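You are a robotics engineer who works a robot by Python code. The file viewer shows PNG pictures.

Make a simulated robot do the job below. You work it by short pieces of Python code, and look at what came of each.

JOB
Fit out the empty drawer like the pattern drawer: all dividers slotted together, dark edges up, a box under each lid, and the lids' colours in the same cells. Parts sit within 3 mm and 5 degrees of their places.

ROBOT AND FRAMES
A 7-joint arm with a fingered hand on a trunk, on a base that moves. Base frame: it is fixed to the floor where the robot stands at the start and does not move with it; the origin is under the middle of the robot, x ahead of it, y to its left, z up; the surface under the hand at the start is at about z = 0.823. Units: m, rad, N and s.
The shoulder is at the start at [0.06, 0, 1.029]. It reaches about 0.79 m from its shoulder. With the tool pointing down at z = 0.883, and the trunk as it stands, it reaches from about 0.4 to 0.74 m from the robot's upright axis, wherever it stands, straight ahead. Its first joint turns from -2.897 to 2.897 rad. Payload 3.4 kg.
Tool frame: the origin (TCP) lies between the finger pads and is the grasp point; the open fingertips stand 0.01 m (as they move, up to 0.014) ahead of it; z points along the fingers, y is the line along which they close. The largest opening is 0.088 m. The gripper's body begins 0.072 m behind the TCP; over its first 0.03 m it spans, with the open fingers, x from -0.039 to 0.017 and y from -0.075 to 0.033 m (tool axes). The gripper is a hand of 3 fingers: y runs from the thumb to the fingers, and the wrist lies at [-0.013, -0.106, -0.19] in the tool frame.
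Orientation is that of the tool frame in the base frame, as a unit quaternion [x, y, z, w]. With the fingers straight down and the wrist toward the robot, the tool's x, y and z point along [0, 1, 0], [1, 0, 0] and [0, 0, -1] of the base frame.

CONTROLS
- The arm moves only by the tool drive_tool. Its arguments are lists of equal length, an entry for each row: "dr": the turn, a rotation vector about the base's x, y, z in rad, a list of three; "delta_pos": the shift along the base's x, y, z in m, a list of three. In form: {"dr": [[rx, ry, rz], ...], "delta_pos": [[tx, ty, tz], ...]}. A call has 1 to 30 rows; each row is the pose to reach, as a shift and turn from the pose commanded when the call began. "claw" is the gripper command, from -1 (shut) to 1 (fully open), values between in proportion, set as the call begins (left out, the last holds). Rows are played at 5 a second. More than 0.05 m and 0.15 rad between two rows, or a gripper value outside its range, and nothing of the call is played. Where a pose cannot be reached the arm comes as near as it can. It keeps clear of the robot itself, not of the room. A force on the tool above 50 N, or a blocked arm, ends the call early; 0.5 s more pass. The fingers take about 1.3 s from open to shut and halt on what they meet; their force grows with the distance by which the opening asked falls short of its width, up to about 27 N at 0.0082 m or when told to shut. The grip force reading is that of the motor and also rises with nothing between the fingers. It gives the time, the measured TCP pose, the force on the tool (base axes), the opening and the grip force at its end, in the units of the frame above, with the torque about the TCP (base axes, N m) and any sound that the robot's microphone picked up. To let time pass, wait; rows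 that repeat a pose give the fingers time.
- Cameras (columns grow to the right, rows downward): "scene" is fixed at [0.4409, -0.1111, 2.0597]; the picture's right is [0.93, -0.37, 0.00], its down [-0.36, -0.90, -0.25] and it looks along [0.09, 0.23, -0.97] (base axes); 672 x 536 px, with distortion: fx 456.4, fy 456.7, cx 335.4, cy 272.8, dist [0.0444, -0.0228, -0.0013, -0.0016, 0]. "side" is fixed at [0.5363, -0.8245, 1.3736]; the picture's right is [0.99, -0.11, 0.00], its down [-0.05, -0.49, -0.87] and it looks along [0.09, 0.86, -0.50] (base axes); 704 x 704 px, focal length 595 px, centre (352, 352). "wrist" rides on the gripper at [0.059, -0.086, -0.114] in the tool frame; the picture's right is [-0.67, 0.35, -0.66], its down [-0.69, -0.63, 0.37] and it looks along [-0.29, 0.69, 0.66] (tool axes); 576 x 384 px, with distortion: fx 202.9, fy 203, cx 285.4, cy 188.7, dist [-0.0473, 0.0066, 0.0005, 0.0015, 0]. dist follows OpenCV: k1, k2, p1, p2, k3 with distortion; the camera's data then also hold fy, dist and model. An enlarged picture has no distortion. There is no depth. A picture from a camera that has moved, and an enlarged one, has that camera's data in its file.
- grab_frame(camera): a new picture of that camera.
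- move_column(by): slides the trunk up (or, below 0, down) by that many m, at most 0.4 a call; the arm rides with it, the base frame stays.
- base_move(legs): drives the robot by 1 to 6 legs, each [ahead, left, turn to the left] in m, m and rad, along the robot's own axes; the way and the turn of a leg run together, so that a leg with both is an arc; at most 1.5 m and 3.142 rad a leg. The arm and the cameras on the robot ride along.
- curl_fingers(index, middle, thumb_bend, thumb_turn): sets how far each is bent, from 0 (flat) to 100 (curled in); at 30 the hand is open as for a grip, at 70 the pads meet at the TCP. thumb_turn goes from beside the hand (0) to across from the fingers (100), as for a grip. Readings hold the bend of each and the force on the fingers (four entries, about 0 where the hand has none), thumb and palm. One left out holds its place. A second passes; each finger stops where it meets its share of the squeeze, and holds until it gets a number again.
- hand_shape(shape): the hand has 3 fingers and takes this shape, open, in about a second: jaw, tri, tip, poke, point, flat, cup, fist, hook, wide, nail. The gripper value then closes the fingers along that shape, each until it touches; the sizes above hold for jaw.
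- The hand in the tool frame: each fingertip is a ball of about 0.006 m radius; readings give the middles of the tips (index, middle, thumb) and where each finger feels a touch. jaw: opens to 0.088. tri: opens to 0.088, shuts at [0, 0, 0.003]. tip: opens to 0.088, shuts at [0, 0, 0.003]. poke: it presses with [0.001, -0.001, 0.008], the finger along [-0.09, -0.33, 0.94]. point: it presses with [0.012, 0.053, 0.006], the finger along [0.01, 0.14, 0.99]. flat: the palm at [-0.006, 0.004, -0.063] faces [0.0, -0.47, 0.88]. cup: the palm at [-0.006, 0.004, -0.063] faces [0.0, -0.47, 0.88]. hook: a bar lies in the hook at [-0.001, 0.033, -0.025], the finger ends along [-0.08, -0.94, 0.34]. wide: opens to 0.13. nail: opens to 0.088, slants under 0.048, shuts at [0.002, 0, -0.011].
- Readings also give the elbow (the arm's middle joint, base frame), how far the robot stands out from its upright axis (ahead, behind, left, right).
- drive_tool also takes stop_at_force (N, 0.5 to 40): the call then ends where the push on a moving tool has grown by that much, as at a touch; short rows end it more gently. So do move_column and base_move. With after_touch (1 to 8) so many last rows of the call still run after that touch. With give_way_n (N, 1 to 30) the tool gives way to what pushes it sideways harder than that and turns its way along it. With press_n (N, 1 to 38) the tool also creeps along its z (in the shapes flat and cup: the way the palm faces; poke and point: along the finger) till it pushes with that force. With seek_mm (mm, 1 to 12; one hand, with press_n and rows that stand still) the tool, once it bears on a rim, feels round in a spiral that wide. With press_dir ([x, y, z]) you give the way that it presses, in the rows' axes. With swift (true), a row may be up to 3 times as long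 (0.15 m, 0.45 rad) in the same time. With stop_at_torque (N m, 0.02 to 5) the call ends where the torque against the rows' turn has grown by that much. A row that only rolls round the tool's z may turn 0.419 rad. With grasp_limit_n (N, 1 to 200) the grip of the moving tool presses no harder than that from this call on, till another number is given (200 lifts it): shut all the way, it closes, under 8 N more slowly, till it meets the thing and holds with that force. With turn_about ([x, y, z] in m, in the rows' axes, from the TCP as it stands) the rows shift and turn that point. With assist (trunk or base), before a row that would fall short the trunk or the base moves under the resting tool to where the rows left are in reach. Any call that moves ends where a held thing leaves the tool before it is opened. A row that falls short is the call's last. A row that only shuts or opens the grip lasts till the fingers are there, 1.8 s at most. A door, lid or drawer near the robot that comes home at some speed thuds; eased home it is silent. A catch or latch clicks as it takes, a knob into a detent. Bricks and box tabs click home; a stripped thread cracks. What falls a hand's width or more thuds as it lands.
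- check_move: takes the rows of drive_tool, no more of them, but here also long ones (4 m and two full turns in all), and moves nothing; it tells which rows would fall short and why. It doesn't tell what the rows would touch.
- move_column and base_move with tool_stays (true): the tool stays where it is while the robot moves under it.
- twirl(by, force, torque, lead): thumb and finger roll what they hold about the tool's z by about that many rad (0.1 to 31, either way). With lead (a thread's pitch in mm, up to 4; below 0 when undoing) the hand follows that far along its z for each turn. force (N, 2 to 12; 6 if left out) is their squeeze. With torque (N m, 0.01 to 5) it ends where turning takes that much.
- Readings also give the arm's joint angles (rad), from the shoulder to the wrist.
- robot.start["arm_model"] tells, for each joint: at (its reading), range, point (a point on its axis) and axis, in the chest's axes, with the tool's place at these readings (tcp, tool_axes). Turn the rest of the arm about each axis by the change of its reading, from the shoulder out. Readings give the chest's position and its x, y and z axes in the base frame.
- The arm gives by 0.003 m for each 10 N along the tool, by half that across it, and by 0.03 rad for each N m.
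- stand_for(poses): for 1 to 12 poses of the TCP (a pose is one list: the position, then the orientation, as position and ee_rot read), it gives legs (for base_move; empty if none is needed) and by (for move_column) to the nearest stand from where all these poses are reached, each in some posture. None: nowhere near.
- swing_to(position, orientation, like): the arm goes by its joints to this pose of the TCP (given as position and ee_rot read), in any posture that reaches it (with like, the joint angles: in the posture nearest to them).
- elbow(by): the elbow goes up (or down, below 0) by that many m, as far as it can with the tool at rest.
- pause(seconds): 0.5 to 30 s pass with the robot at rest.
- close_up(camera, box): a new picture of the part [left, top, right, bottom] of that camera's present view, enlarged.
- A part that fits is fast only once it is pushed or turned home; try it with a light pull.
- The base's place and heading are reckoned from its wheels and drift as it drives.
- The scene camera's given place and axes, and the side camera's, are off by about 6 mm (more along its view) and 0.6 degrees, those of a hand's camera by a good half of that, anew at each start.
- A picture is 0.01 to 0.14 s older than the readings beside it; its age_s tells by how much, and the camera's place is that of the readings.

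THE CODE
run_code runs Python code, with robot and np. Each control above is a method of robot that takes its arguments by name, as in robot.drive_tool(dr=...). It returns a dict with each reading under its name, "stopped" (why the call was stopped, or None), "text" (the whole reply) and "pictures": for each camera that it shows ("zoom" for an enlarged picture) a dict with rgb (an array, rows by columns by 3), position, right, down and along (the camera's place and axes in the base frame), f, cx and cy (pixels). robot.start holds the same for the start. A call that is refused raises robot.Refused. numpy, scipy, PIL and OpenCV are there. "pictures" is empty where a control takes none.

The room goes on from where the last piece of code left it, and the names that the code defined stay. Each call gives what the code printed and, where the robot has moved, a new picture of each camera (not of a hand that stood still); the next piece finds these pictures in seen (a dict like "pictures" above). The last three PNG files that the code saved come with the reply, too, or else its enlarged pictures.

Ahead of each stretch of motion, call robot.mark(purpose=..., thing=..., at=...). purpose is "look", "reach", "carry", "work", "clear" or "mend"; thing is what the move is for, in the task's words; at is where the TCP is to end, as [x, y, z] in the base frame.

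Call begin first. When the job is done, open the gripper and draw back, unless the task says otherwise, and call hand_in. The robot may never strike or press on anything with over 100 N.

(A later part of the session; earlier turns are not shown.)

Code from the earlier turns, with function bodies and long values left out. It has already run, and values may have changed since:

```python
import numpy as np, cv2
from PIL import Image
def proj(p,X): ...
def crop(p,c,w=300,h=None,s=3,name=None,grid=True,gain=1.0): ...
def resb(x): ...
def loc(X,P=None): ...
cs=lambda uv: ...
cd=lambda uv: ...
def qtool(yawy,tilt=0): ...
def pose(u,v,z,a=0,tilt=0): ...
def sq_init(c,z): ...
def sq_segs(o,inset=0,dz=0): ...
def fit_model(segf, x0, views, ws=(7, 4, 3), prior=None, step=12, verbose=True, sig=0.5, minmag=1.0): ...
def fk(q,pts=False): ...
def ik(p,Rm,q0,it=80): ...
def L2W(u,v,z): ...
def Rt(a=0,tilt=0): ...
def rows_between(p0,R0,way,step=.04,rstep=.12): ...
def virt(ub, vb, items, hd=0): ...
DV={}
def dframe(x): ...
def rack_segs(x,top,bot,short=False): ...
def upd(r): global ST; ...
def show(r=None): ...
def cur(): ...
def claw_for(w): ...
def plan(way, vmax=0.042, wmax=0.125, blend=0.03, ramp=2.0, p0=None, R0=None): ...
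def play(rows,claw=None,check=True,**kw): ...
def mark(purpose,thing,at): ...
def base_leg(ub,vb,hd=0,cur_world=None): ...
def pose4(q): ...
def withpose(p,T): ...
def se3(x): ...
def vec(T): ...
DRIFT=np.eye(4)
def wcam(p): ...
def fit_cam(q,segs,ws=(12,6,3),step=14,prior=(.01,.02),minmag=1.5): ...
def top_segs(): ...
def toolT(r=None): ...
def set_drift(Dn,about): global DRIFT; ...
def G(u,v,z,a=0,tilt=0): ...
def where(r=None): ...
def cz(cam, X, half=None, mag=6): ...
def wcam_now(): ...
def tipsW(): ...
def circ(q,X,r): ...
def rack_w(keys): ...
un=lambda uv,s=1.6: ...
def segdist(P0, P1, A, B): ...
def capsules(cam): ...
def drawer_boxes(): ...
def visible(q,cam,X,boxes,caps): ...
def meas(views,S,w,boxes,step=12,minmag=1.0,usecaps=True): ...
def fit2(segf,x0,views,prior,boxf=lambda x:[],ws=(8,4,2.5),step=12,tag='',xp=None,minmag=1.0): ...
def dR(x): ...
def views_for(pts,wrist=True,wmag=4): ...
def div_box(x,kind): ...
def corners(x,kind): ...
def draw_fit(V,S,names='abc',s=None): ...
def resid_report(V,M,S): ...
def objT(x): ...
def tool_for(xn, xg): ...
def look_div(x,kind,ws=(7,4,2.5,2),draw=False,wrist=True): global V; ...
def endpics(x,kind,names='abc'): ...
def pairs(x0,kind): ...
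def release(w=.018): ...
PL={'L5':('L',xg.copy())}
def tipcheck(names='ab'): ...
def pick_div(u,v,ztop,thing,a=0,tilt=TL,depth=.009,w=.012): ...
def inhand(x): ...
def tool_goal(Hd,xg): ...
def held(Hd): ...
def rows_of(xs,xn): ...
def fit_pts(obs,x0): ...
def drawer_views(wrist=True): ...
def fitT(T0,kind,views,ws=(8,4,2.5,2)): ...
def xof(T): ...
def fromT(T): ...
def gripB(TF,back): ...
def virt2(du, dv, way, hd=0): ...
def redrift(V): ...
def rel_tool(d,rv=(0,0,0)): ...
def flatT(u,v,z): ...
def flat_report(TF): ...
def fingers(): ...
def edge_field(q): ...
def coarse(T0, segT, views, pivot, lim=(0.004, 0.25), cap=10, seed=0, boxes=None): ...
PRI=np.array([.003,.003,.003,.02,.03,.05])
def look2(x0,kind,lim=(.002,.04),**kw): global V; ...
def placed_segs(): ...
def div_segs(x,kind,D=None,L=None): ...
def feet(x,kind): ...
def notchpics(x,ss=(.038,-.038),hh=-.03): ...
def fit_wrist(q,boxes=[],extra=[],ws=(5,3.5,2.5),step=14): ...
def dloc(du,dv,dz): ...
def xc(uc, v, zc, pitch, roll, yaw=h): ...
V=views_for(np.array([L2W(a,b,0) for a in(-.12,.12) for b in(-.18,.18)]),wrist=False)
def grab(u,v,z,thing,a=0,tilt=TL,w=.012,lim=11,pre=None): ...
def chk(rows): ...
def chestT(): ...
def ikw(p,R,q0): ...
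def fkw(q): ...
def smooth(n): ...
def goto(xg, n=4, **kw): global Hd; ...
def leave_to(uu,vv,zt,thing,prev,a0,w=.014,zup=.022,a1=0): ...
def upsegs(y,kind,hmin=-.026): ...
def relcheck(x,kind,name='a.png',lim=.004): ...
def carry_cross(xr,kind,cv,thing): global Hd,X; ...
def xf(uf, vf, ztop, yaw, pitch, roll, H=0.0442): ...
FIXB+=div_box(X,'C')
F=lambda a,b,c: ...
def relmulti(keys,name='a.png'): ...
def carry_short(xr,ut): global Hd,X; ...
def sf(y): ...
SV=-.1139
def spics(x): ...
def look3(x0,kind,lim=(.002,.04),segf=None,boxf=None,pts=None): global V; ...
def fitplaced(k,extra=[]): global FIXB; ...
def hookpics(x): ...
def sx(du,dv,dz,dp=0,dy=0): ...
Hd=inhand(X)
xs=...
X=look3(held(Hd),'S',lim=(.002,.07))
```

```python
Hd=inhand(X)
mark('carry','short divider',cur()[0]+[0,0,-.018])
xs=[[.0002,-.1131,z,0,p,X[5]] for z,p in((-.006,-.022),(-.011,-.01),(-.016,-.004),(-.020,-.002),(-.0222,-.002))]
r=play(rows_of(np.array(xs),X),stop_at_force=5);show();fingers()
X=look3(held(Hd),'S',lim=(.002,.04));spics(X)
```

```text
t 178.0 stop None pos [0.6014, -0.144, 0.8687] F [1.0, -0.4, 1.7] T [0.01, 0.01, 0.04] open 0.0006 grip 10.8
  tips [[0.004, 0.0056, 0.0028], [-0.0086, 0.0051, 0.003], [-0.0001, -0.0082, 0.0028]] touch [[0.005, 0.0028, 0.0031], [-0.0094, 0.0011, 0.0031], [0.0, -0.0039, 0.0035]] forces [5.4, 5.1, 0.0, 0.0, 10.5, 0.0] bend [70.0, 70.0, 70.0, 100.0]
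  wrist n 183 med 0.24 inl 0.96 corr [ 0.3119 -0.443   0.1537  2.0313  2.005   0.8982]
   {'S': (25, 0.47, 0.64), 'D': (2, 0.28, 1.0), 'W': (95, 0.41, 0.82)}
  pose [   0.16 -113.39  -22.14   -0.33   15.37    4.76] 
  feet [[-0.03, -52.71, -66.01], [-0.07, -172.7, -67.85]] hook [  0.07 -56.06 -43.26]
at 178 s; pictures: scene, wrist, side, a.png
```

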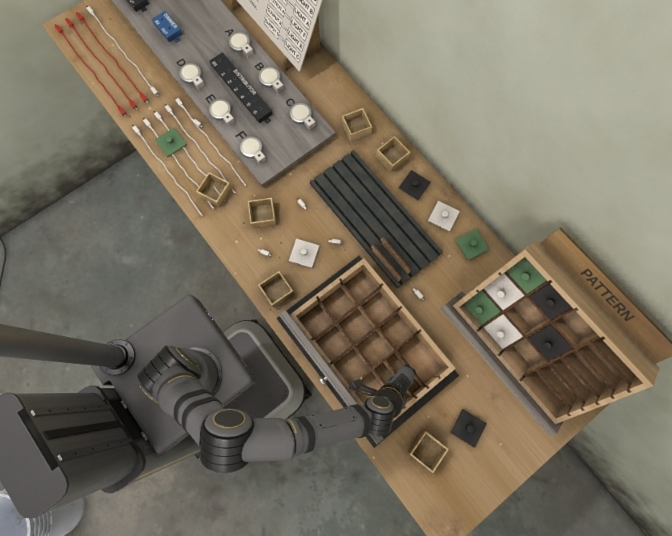

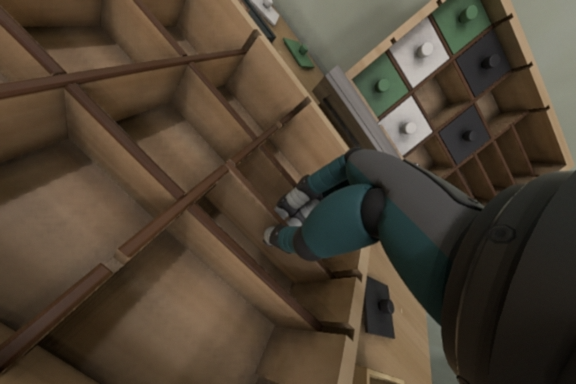

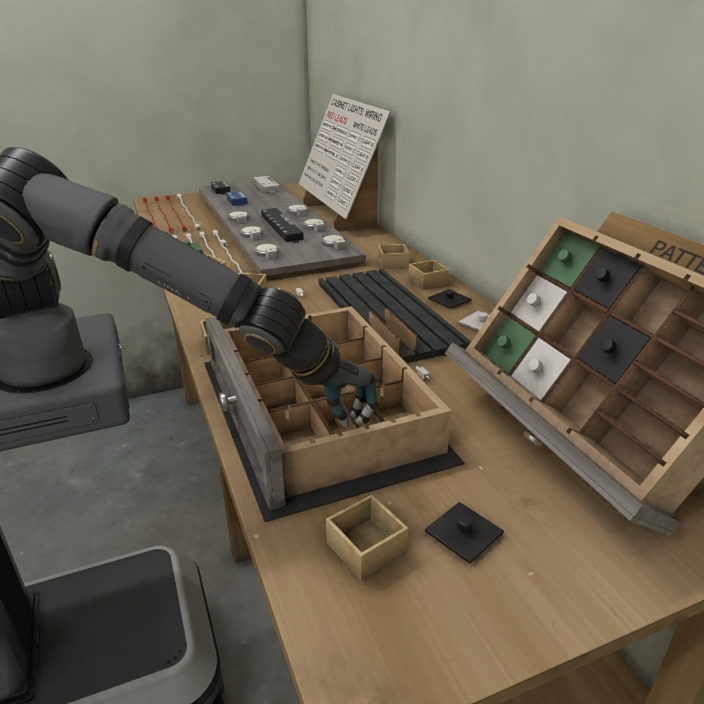

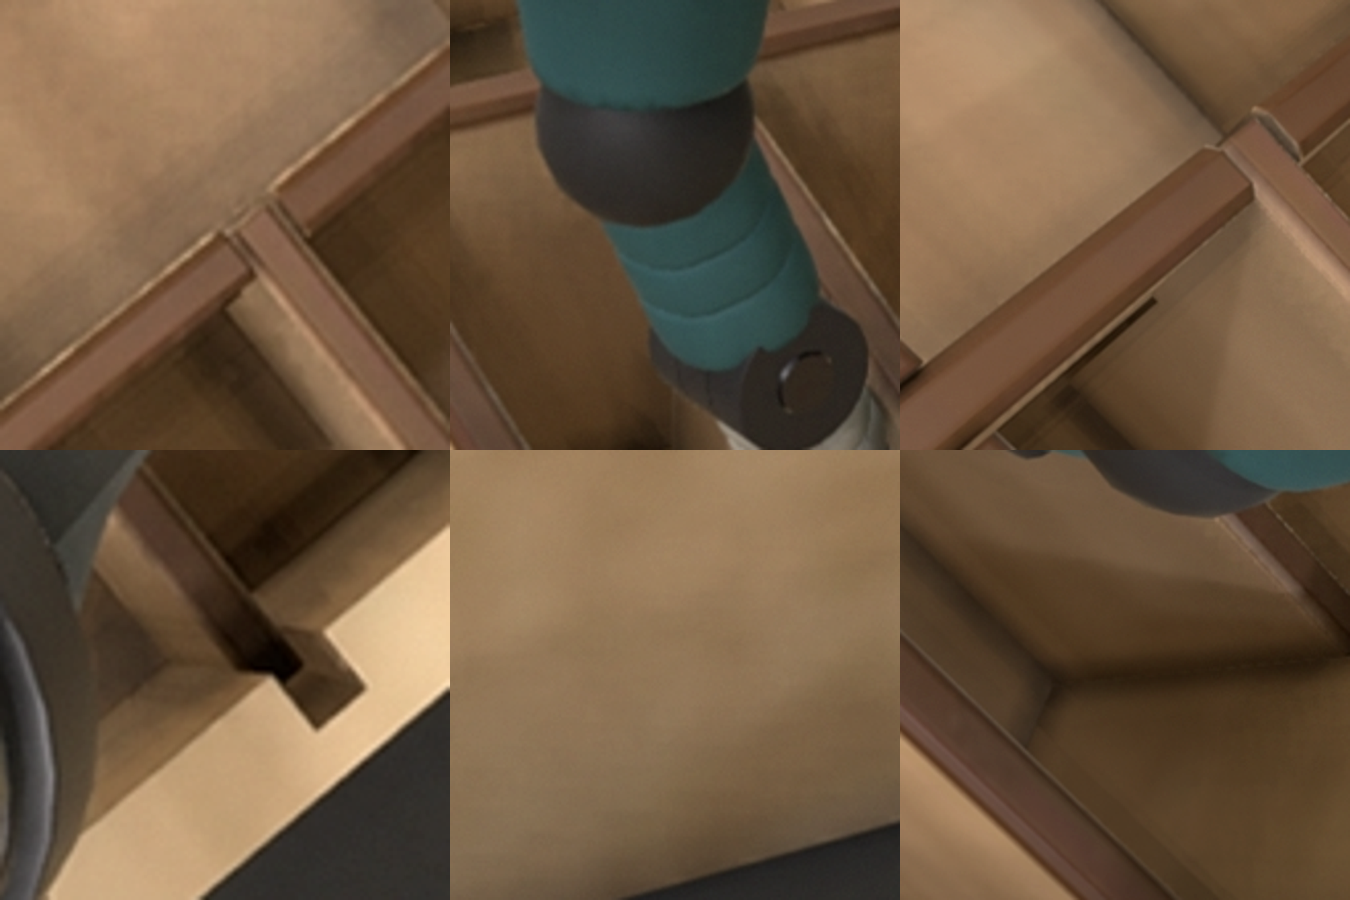

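```python
PL['S3']=('S',np.array([.0001,-.1134,-.0213,0,0,0]));FIXB+=div_box(PL['S3'][1],'S')
def profile(xp,name,half=.06,z0=-.085,z1=.02):
    # side picture resampled onto the tool's plane x=xp, with a 5 mm grid
    T=DRIFT@toolT();q=cz('side',(T@[0,0,-.03,1])[:3],half=70);s=9000
    ys=np.arange(-half,half,1/s);zs=np.arange(z0,z1,1/s);Y,Z=np.meshgrid(ys,zs)
    P=(T@np.stack([np.full(Y.size,xp),Y.ravel(),Z.ravel(),np.ones(Y.size)]))[:3].T;uv=proj(q,P).astype(np.float32)
    im=cv2.remap(q['rgb'],uv[:,0].reshape(Y.shape),uv[:,1].reshape(Y.shape),cv2.INTER_LINEAR);im=np.clip(im*1.5,0,255).astype(np.uint8)
    for y in np.arange(-half,half,.01):
        c=int(round((y+half)*s));cv2.line(im,(c,0),(c,im.shape[0]),(0,255,255),1);cv2.putText(im,str(int(round(y*1000))),(c+2,14),0,.5,(255,255,0),1)
    for z in np.arange(np.ceil(z0*100)/100,z1,.01):
        c=int(round((z-z0)*s));cv2.line(im,(0,c),(im.shape[1],c),(0,255,255),1);cv2.putText(im,str(int(round(z*1000))),(2,c-2),0,.5,(255,255,0),1)
    Image.fromarray(im).save(name)
profile(-.018,'a.png');profile(-.004,'b.png')
```

```text
at 178 s; pictures: a.png, b.png
```

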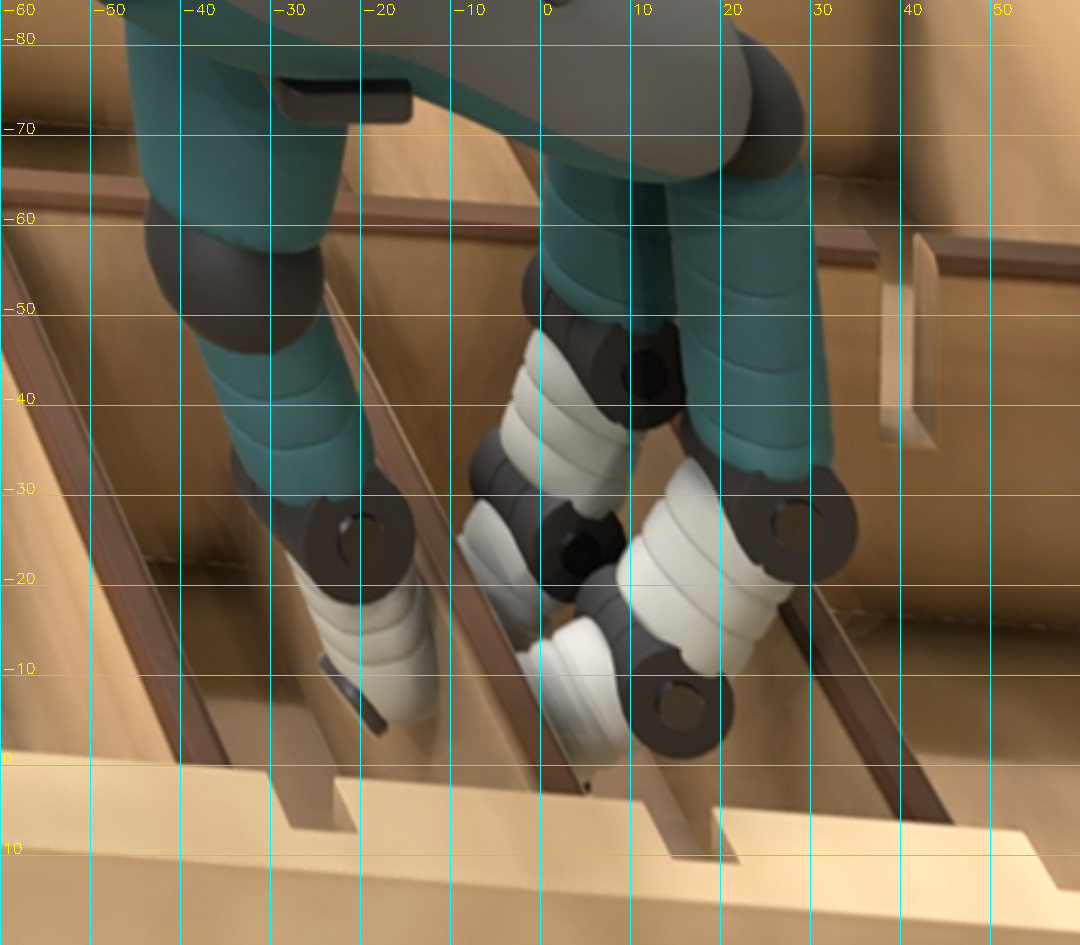

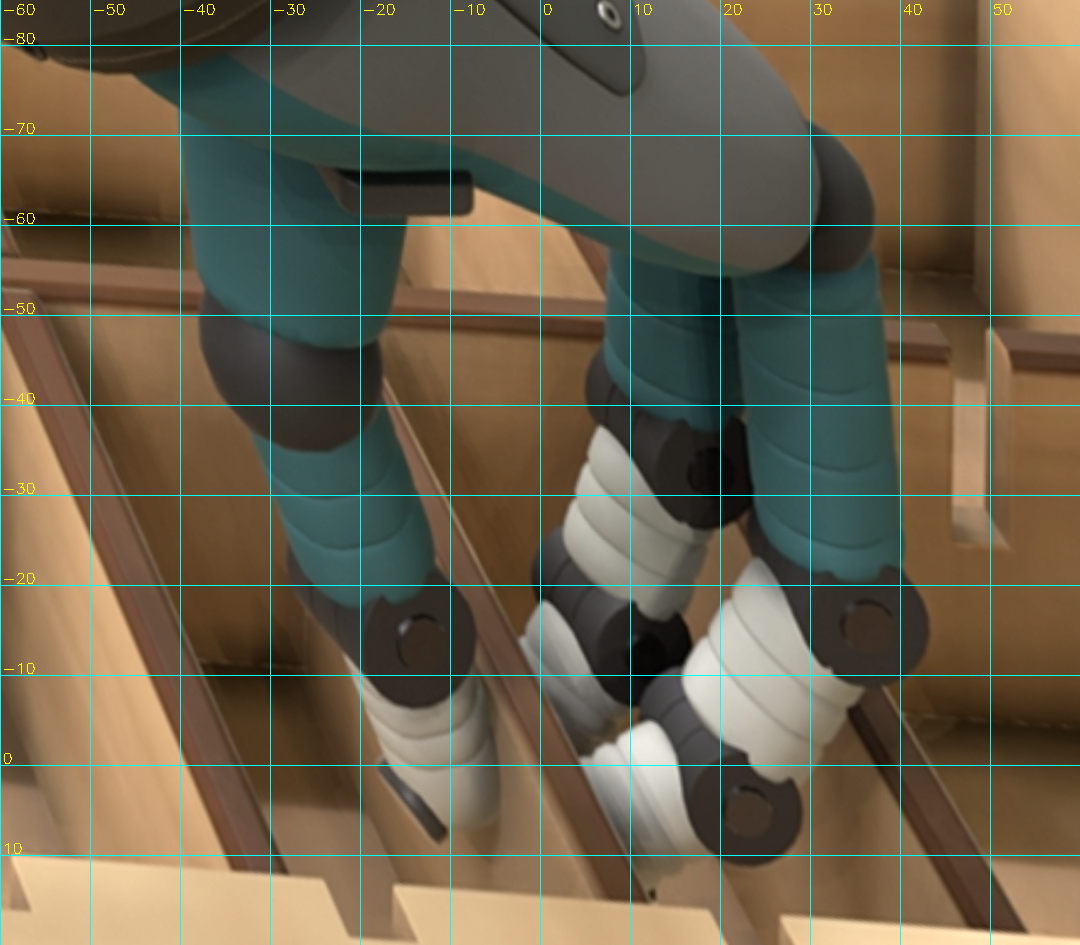

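```python
uu,vv,zt=DV['S2'][:3]
leave_to(uu-.001,vv,zt,'short divider','short divider',0,w=.013)
y=relmulti(['S2','S1'])
```

```text
t 179.4 stop None pos [0.6015, -0.1437, 0.8683] F [0.5, 0.1, 0.0] T [-0.01, 0.02, 0.0] open 0.0142 grip 0.1
13
t 183.4 stop None pos [0.7262, 0.1572, 0.8808] F [0.0, -0.1, 1.1] T [0.02, -0.01, -0.01] open 0.0147 grip 0.0
(array([ 0.205 ,  0.1415, -0.016 ]), array([ 0.    , -0.05  ,  0.0006])) [0.34, 0.834, 0.281, 1.246, -0.166, 0.398, -0.094]
   {'W': (61, 0.08, 0.98)}
  seen - known mm [-1.11  1.08 -1.32  1.37]
at 183 s; pictures: scene, wrist, side, a.png
```

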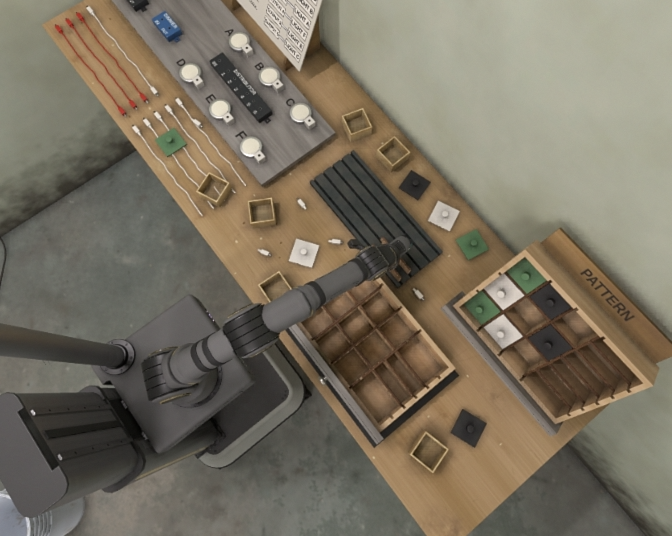

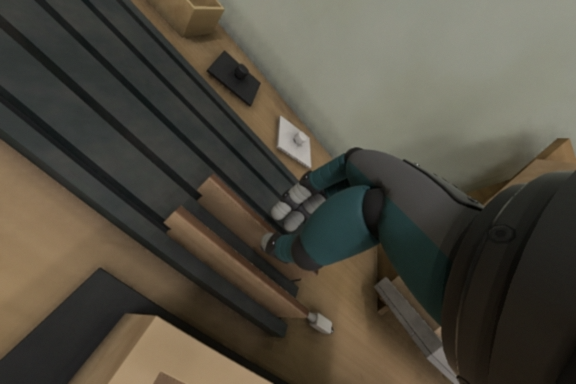

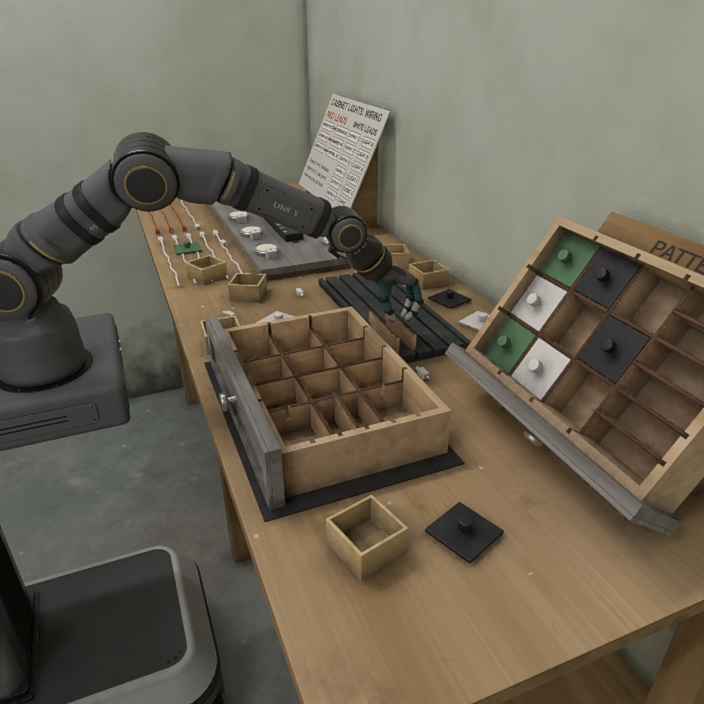

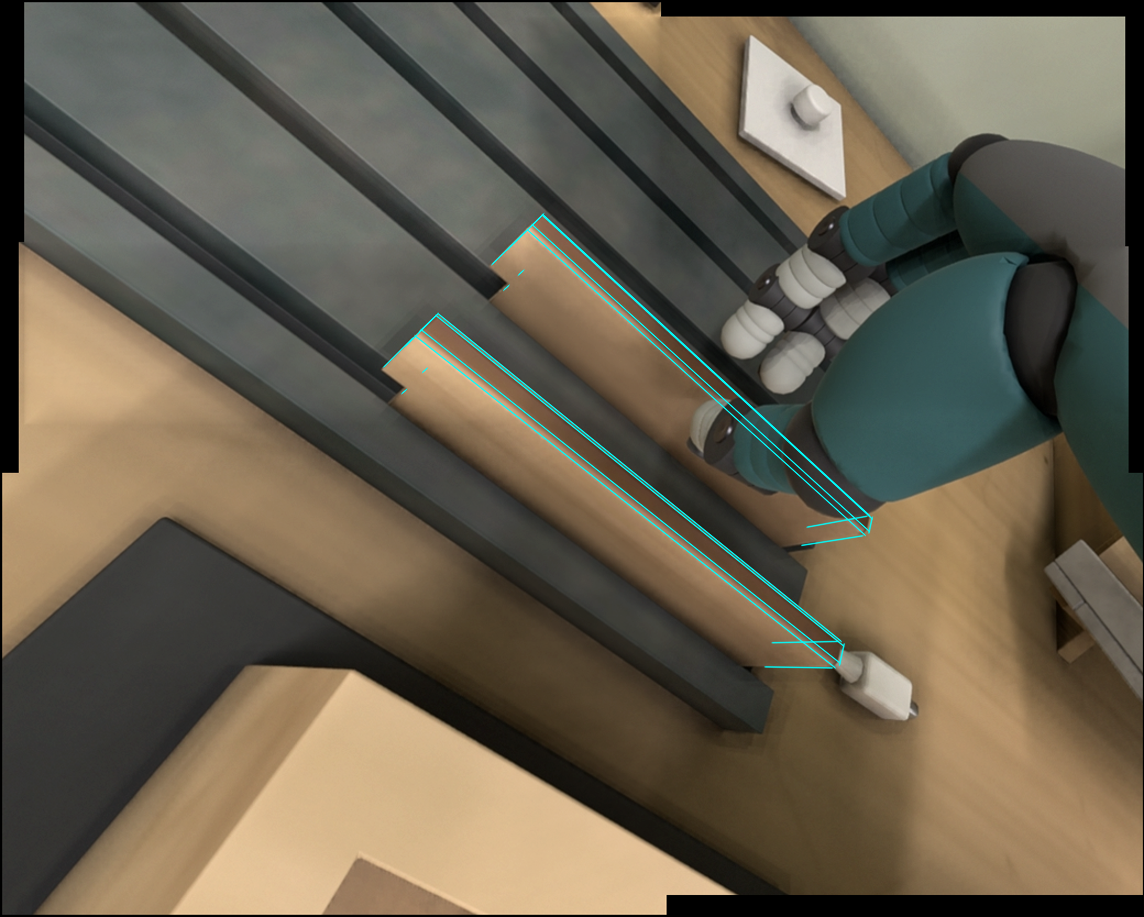

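```python
grab(y[0]-.0003,y[1]-.0005,y[2]-.0055,'short divider',w=None)
ut=.076
carry_short(y,ut)
X=look3(held(Hd),'S',lim=(.004,.15));spics(X)
```

```text
t 184.7 stop None pos [0.7252, 0.1591, 0.8635] F [-0.7, 0.0, -0.4] T [-0.01, 0.01, -0.01] open 0.0147 grip 0.0
(array([ 0.2045,  0.1436, -0.0333]), array([ 0.    , -0.05  ,  0.0006]))
t 185.8 stop None pos [0.7254, 0.1593, 0.8632] F [1.3, 0.7, 0.4] T [0.02, 0.0, 0.0] open 0.0035 grip 10.9
  tips [[0.0053, 0.0052, 0.0034], [-0.0099, 0.0059, 0.0028], [-0.0006, -0.008, 0.002]] touch [[0.005, 0.0021, 0.0045], [-0.0102, 0.0015, 0.0033], [0.0006, -0.0036, 0.0017]] forces [5.1, 3.1, 0.0, 0.1, 7.2, 0.0] bend [70.0, 70.0, 67.0, 100.0]
14
t 189.7 stop None pos [0.673, -0.1257, 0.9405] F [0.1, -0.5, -0.6] T [-0.01, 0.0, 0.03] open 0.0028 grip 11.3
(array([ 0.0748, -0.1152,  0.0437]), array([ 0.0028, -0.0504,  0.0006]))
  tips [[0.0045, 0.0052, 0.0027], [-0.0101, 0.0044, 0.0027], [0.0004, -0.0087, 0.0019]] touch [[0.0042, 0.0025, 0.0033], [-0.0107, 0.001, 0.003], [0.0001, -0.0039, 0.0026]] forces [6.2, 3.1, 0.0, 0.0, 9.3, 0.1] bend [70.0, 70.0, 67.0, 100.0]
  wrist n 318 med 0.15 inl 0.97 corr [-0.0377  0.0956  0.0379 -0.2489 -0.2161 -0.1205]
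   {'S': (33, 0.91, 0.52), 'D': (101, 0.37, 0.89), 'W': (130, 0.29, 0.99)}
  pose [  72.79 -116.02   50.17  -28.48   -3.34  -48.05] 
  feet [[76.64, -56.26, 5.22], [73.23, -176.21, 5.62]] hook [ 75.46 -59.15  28.  ]
at 190 s; pictures: scene, wrist, side, a.png
```

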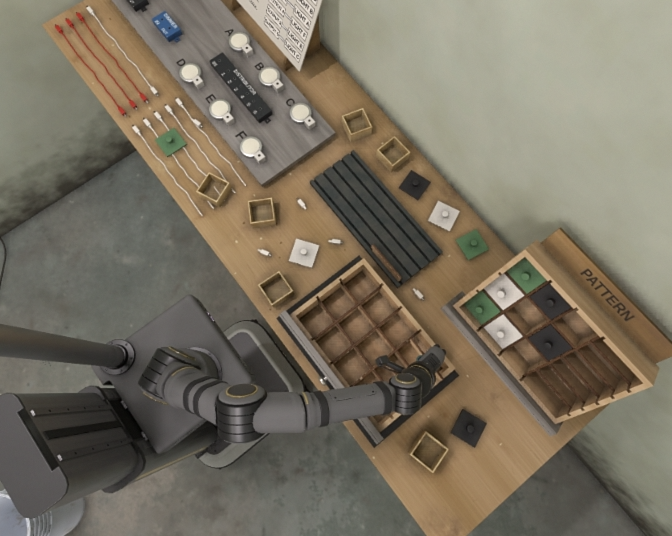

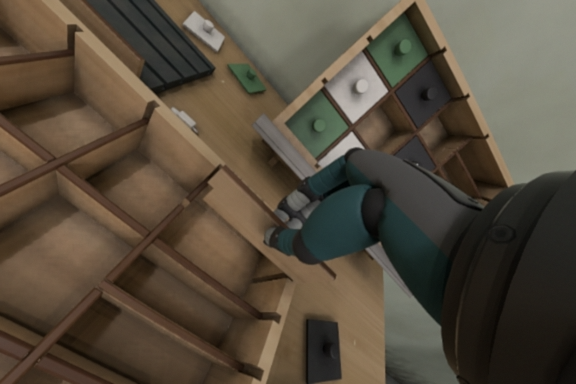

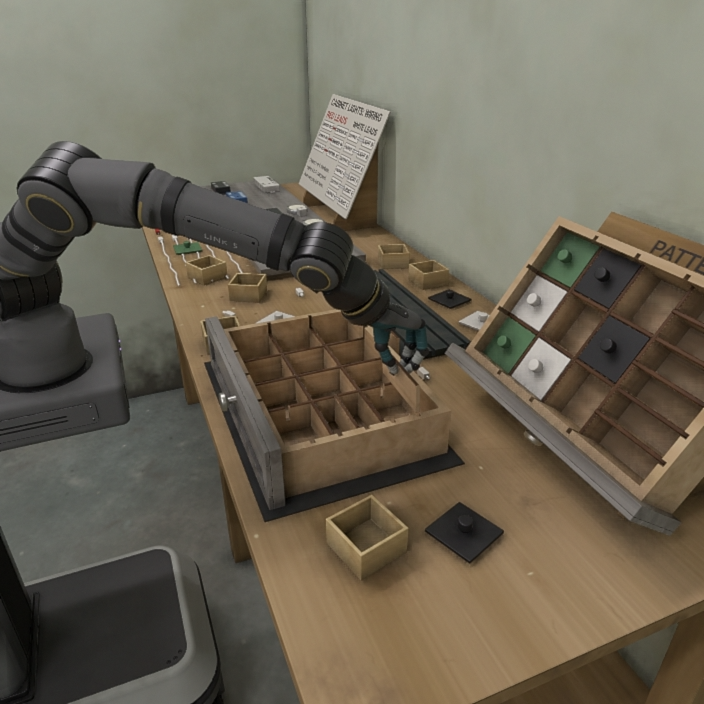

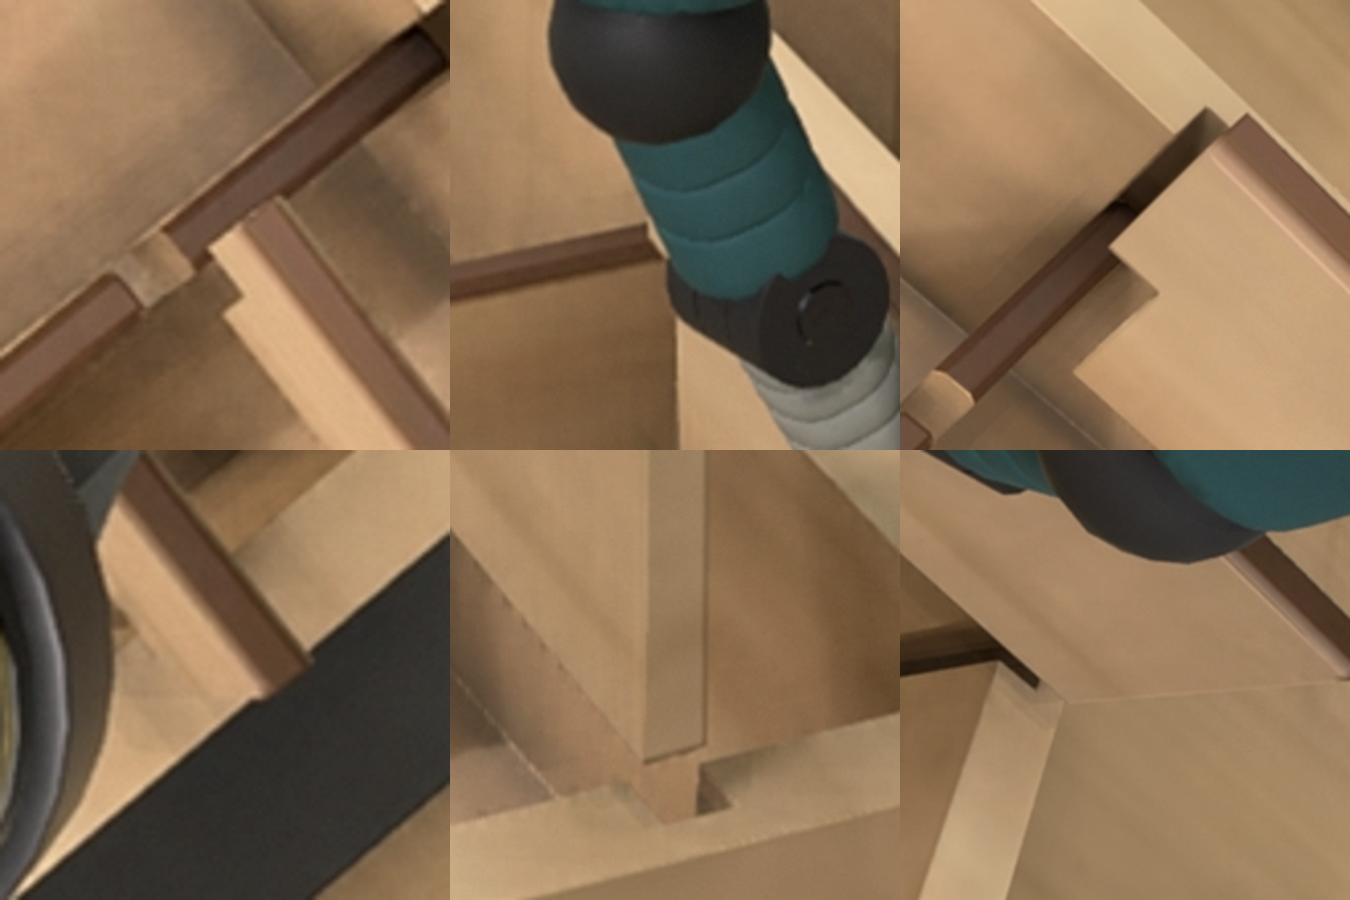

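```python
goto(xf(ut,SV+.0002,.0460,0,.004,-.012,H=.0436),n=4);fingers()
X=look3(held(Hd),'S',lim=(.003,.06));spics(X)
```

```text
t 190.9 stop None pos [0.6763, -0.1211, 0.9364] F [0.1, -0.4, -0.2] T [-0.01, 0.0, -0.01] open 0.0028 grip 10.4
  tips [[0.0045, 0.0052, 0.0027], [-0.0101, 0.0044, 0.0027], [0.0004, -0.0087, 0.0019]] touch [[0.0033, 0.0022, 0.0028], [-0.0095, 0.0008, 0.0028], [-0.0001, -0.0039, 0.0021]] forces [6.2, 3.1, 0.0, 0.1, 9.4, 0.0] bend [70.0, 70.0, 67.0, 100.0]
  wrist n 317 med 0.13 inl 0.97 corr [-0.3009  0.1639  0.0173 -0.4154 -1.6157 -0.3114]
   {'S': (28, 1.08, 0.46), 'D': (105, 0.33, 0.9), 'W': (133, 0.27, 0.97)}
  pose [  76.46 -112.53   46.31   -6.51    1.97  -10.26] 
  feet [[77.31, -52.44, 1.63], [76.52, -172.44, 1.39]] hook [ 77.05 -55.48  24.42]
at 191 s; pictures: scene, wrist, side, a.png
```

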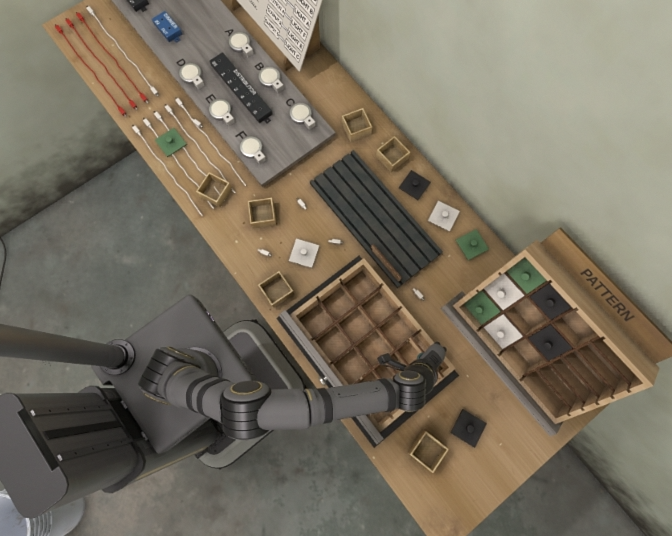

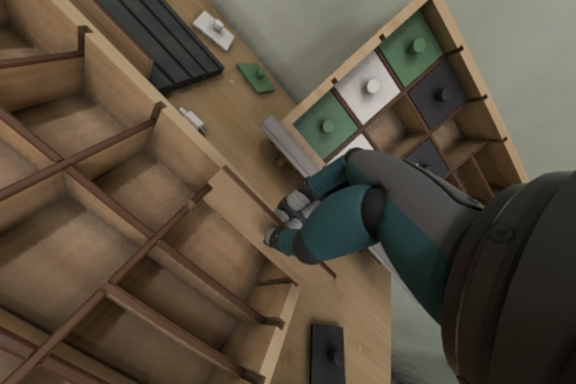

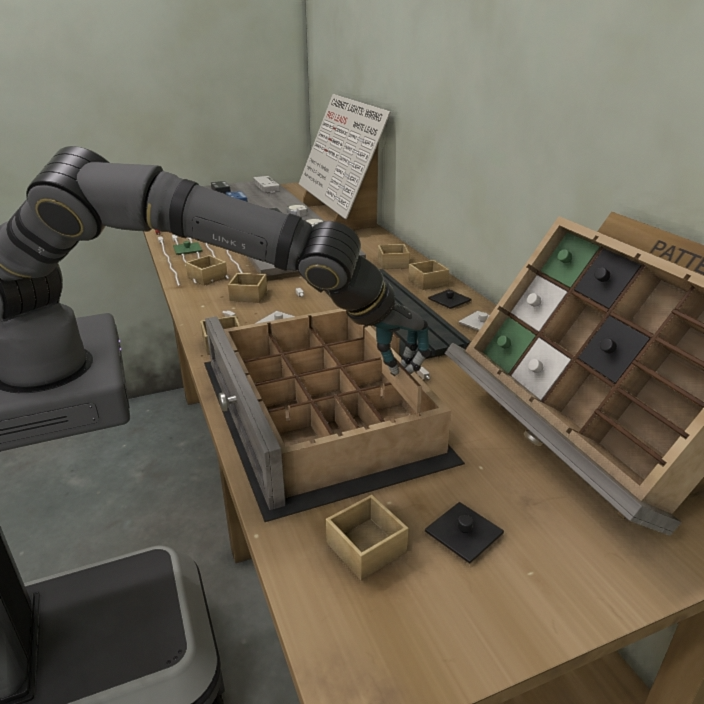

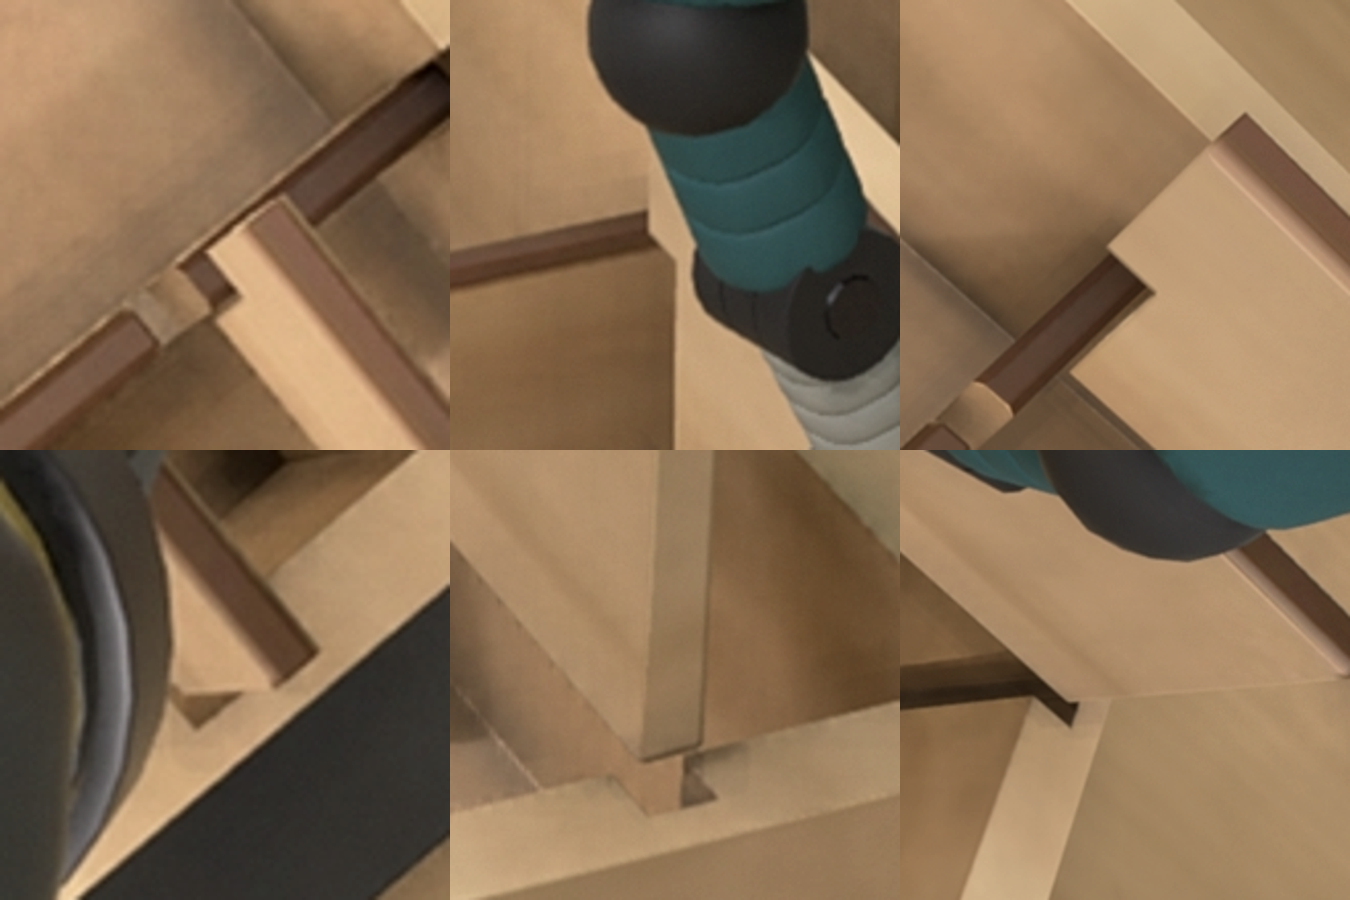

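```python
def dip_short(ut):
    global X,Hd
    Hd=inhand(X);f=feet(X,'S')[1]/1000;du=ut-f[0];dv=(SV-.060)-f[1];dz=-f[2]
    r=play([dloc(du,dv,min(0,dz+.0012)),dloc(du,dv,dz-.0005),dloc(du,dv,dz-.003),dloc(du,dv,dz-.0055)]);show();fingers()
    X=look3(held(Hd),'S',lim=(.003,.08))
    if abs(X[4])<.03 and feet(X,'S')[1,2]<-3:
        goto([ut+.0001,SV+.0002,.0042,-.002,.006,X[5]*.5],n=6);fingers()
        X=look3(held(Hd),'S',lim=(.003,.05));hookpics(X)
    else: spics(X)
dip_short(ut)
```

```text
t 192.0 stop None pos [0.6749, -0.1222, 0.9298] F [-0.4, 0.3, 0.3] T [-0.01, -0.03, -0.02] open 0.0022 grip 11.3
  tips [[0.0045, 0.0052, 0.0027], [-0.009, 0.006, 0.0039], [0.0004, -0.0087, 0.0019]] touch [[0.0046, 0.0018, 0.0024], [-0.0097, 0.0027, 0.0049], [-0.0004, -0.0034, 0.002]] forces [6.5, 3.2, 0.0, 0.0, 9.7, 0.1] bend [70.0, 69.0, 68.0, 100.0]
  wrist n 324 med 0.16 inl 0.95 corr [-0.1679 -0.035  -0.0489  0.0227 -0.9433  0.0593]
   {'S': (30, 1.15, 0.47), 'D': (96, 0.15, 0.96), 'W': (130, 0.18, 1.0)}
  pose [  76.86 -114.64   39.33   23.6    43.12   49.24] 
  feet [[73.19, -52.83, -2.79], [76.02, -172.69, -7.96]] hook [ 74.41 -56.79  19.83]
at 192 s; pictures: scene, wrist, side, a.png
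```

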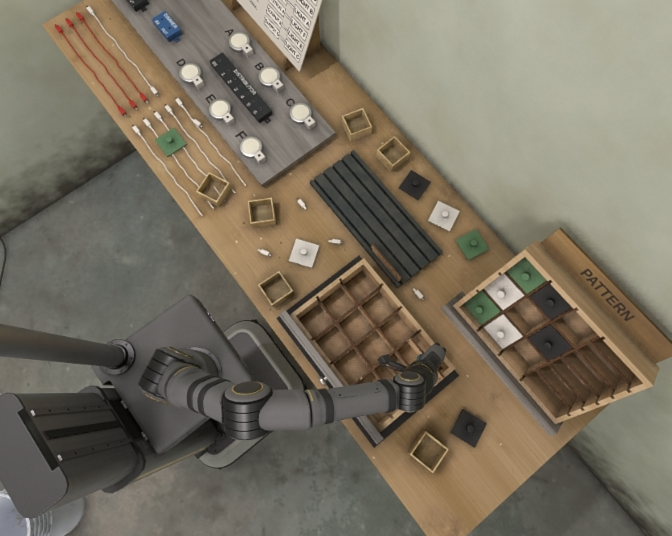

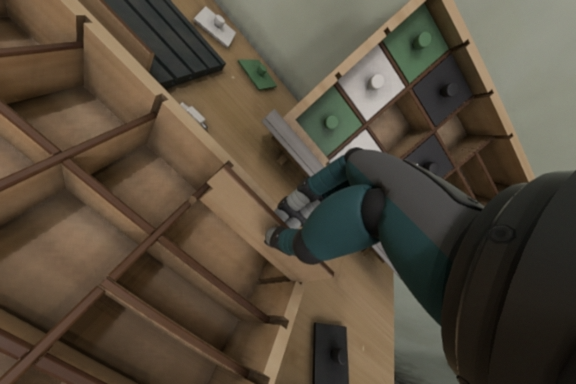

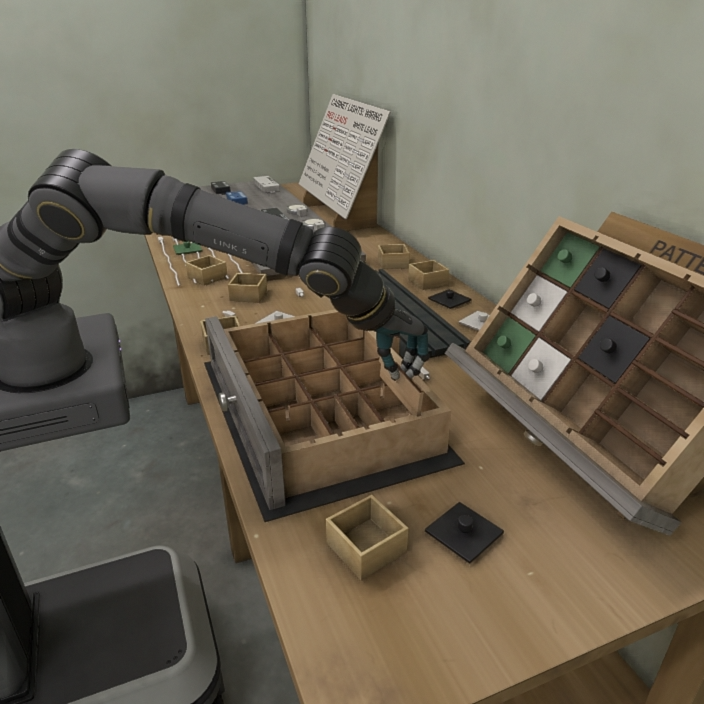

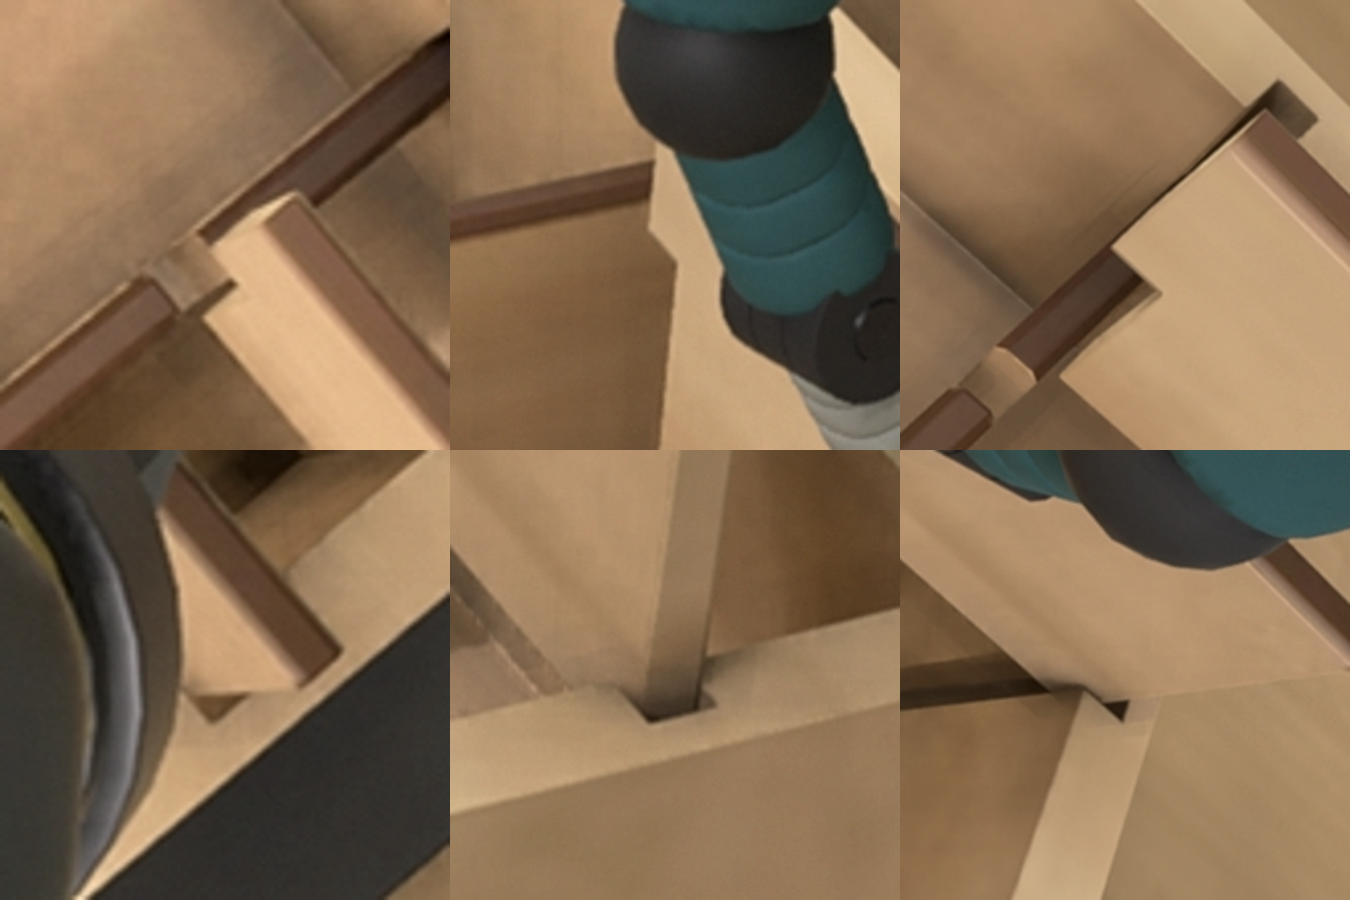

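```python
goto([ut,SV,.0275,0,.004,.004],n=4);fingers()
X=look3(held(Hd),'S',lim=(.003,.07))
F=dframe(X);print('shoulder',loc(F(0,.060-.0063,-.0436))*1000)
```

```text
t 193.2 stop None pos [0.6741, -0.1224, 0.9176] F [0.2, 0.4, -0.3] T [0.02, -0.04, 0.02] open 0.0023 grip 10.3
  tips [[0.0045, 0.0052, 0.0027], [-0.0086, 0.0058, 0.0031], [0.0004, -0.0087, 0.0019]] touch [[0.0033, 0.0018, 0.0023], [-0.0094, 0.0024, 0.0039], [-0.0001, -0.0044, 0.0027]] forces [6.4, 3.6, 0.0, 0.0, 9.9, 0.0] bend [70.0, 70.0, 68.0, 100.0]
  wrist n 352 med 0.15 inl 0.94 corr [-0.1432  0.0335  0.0043 -0.0965 -0.7556 -0.0981]
   {'S': (26, 0.89, 0.77), 'D': (73, 0.34, 0.89), 'W': (130, 0.33, 0.86)}
  pose [  75.47 -113.14   27.02    4.02   -3.72   -7.38] 
  feet [[75.56, -53.3, -18.0], [76.04, -173.3, -17.56]] hook [ 75.4  -56.22   4.81]
shoulder [ 75.5773 -59.597  -16.7797]
at 193 s; pictures: scene, wrist, side, 1770_zoom.png, 1771_zoom.png, 1772_zoom.png
```

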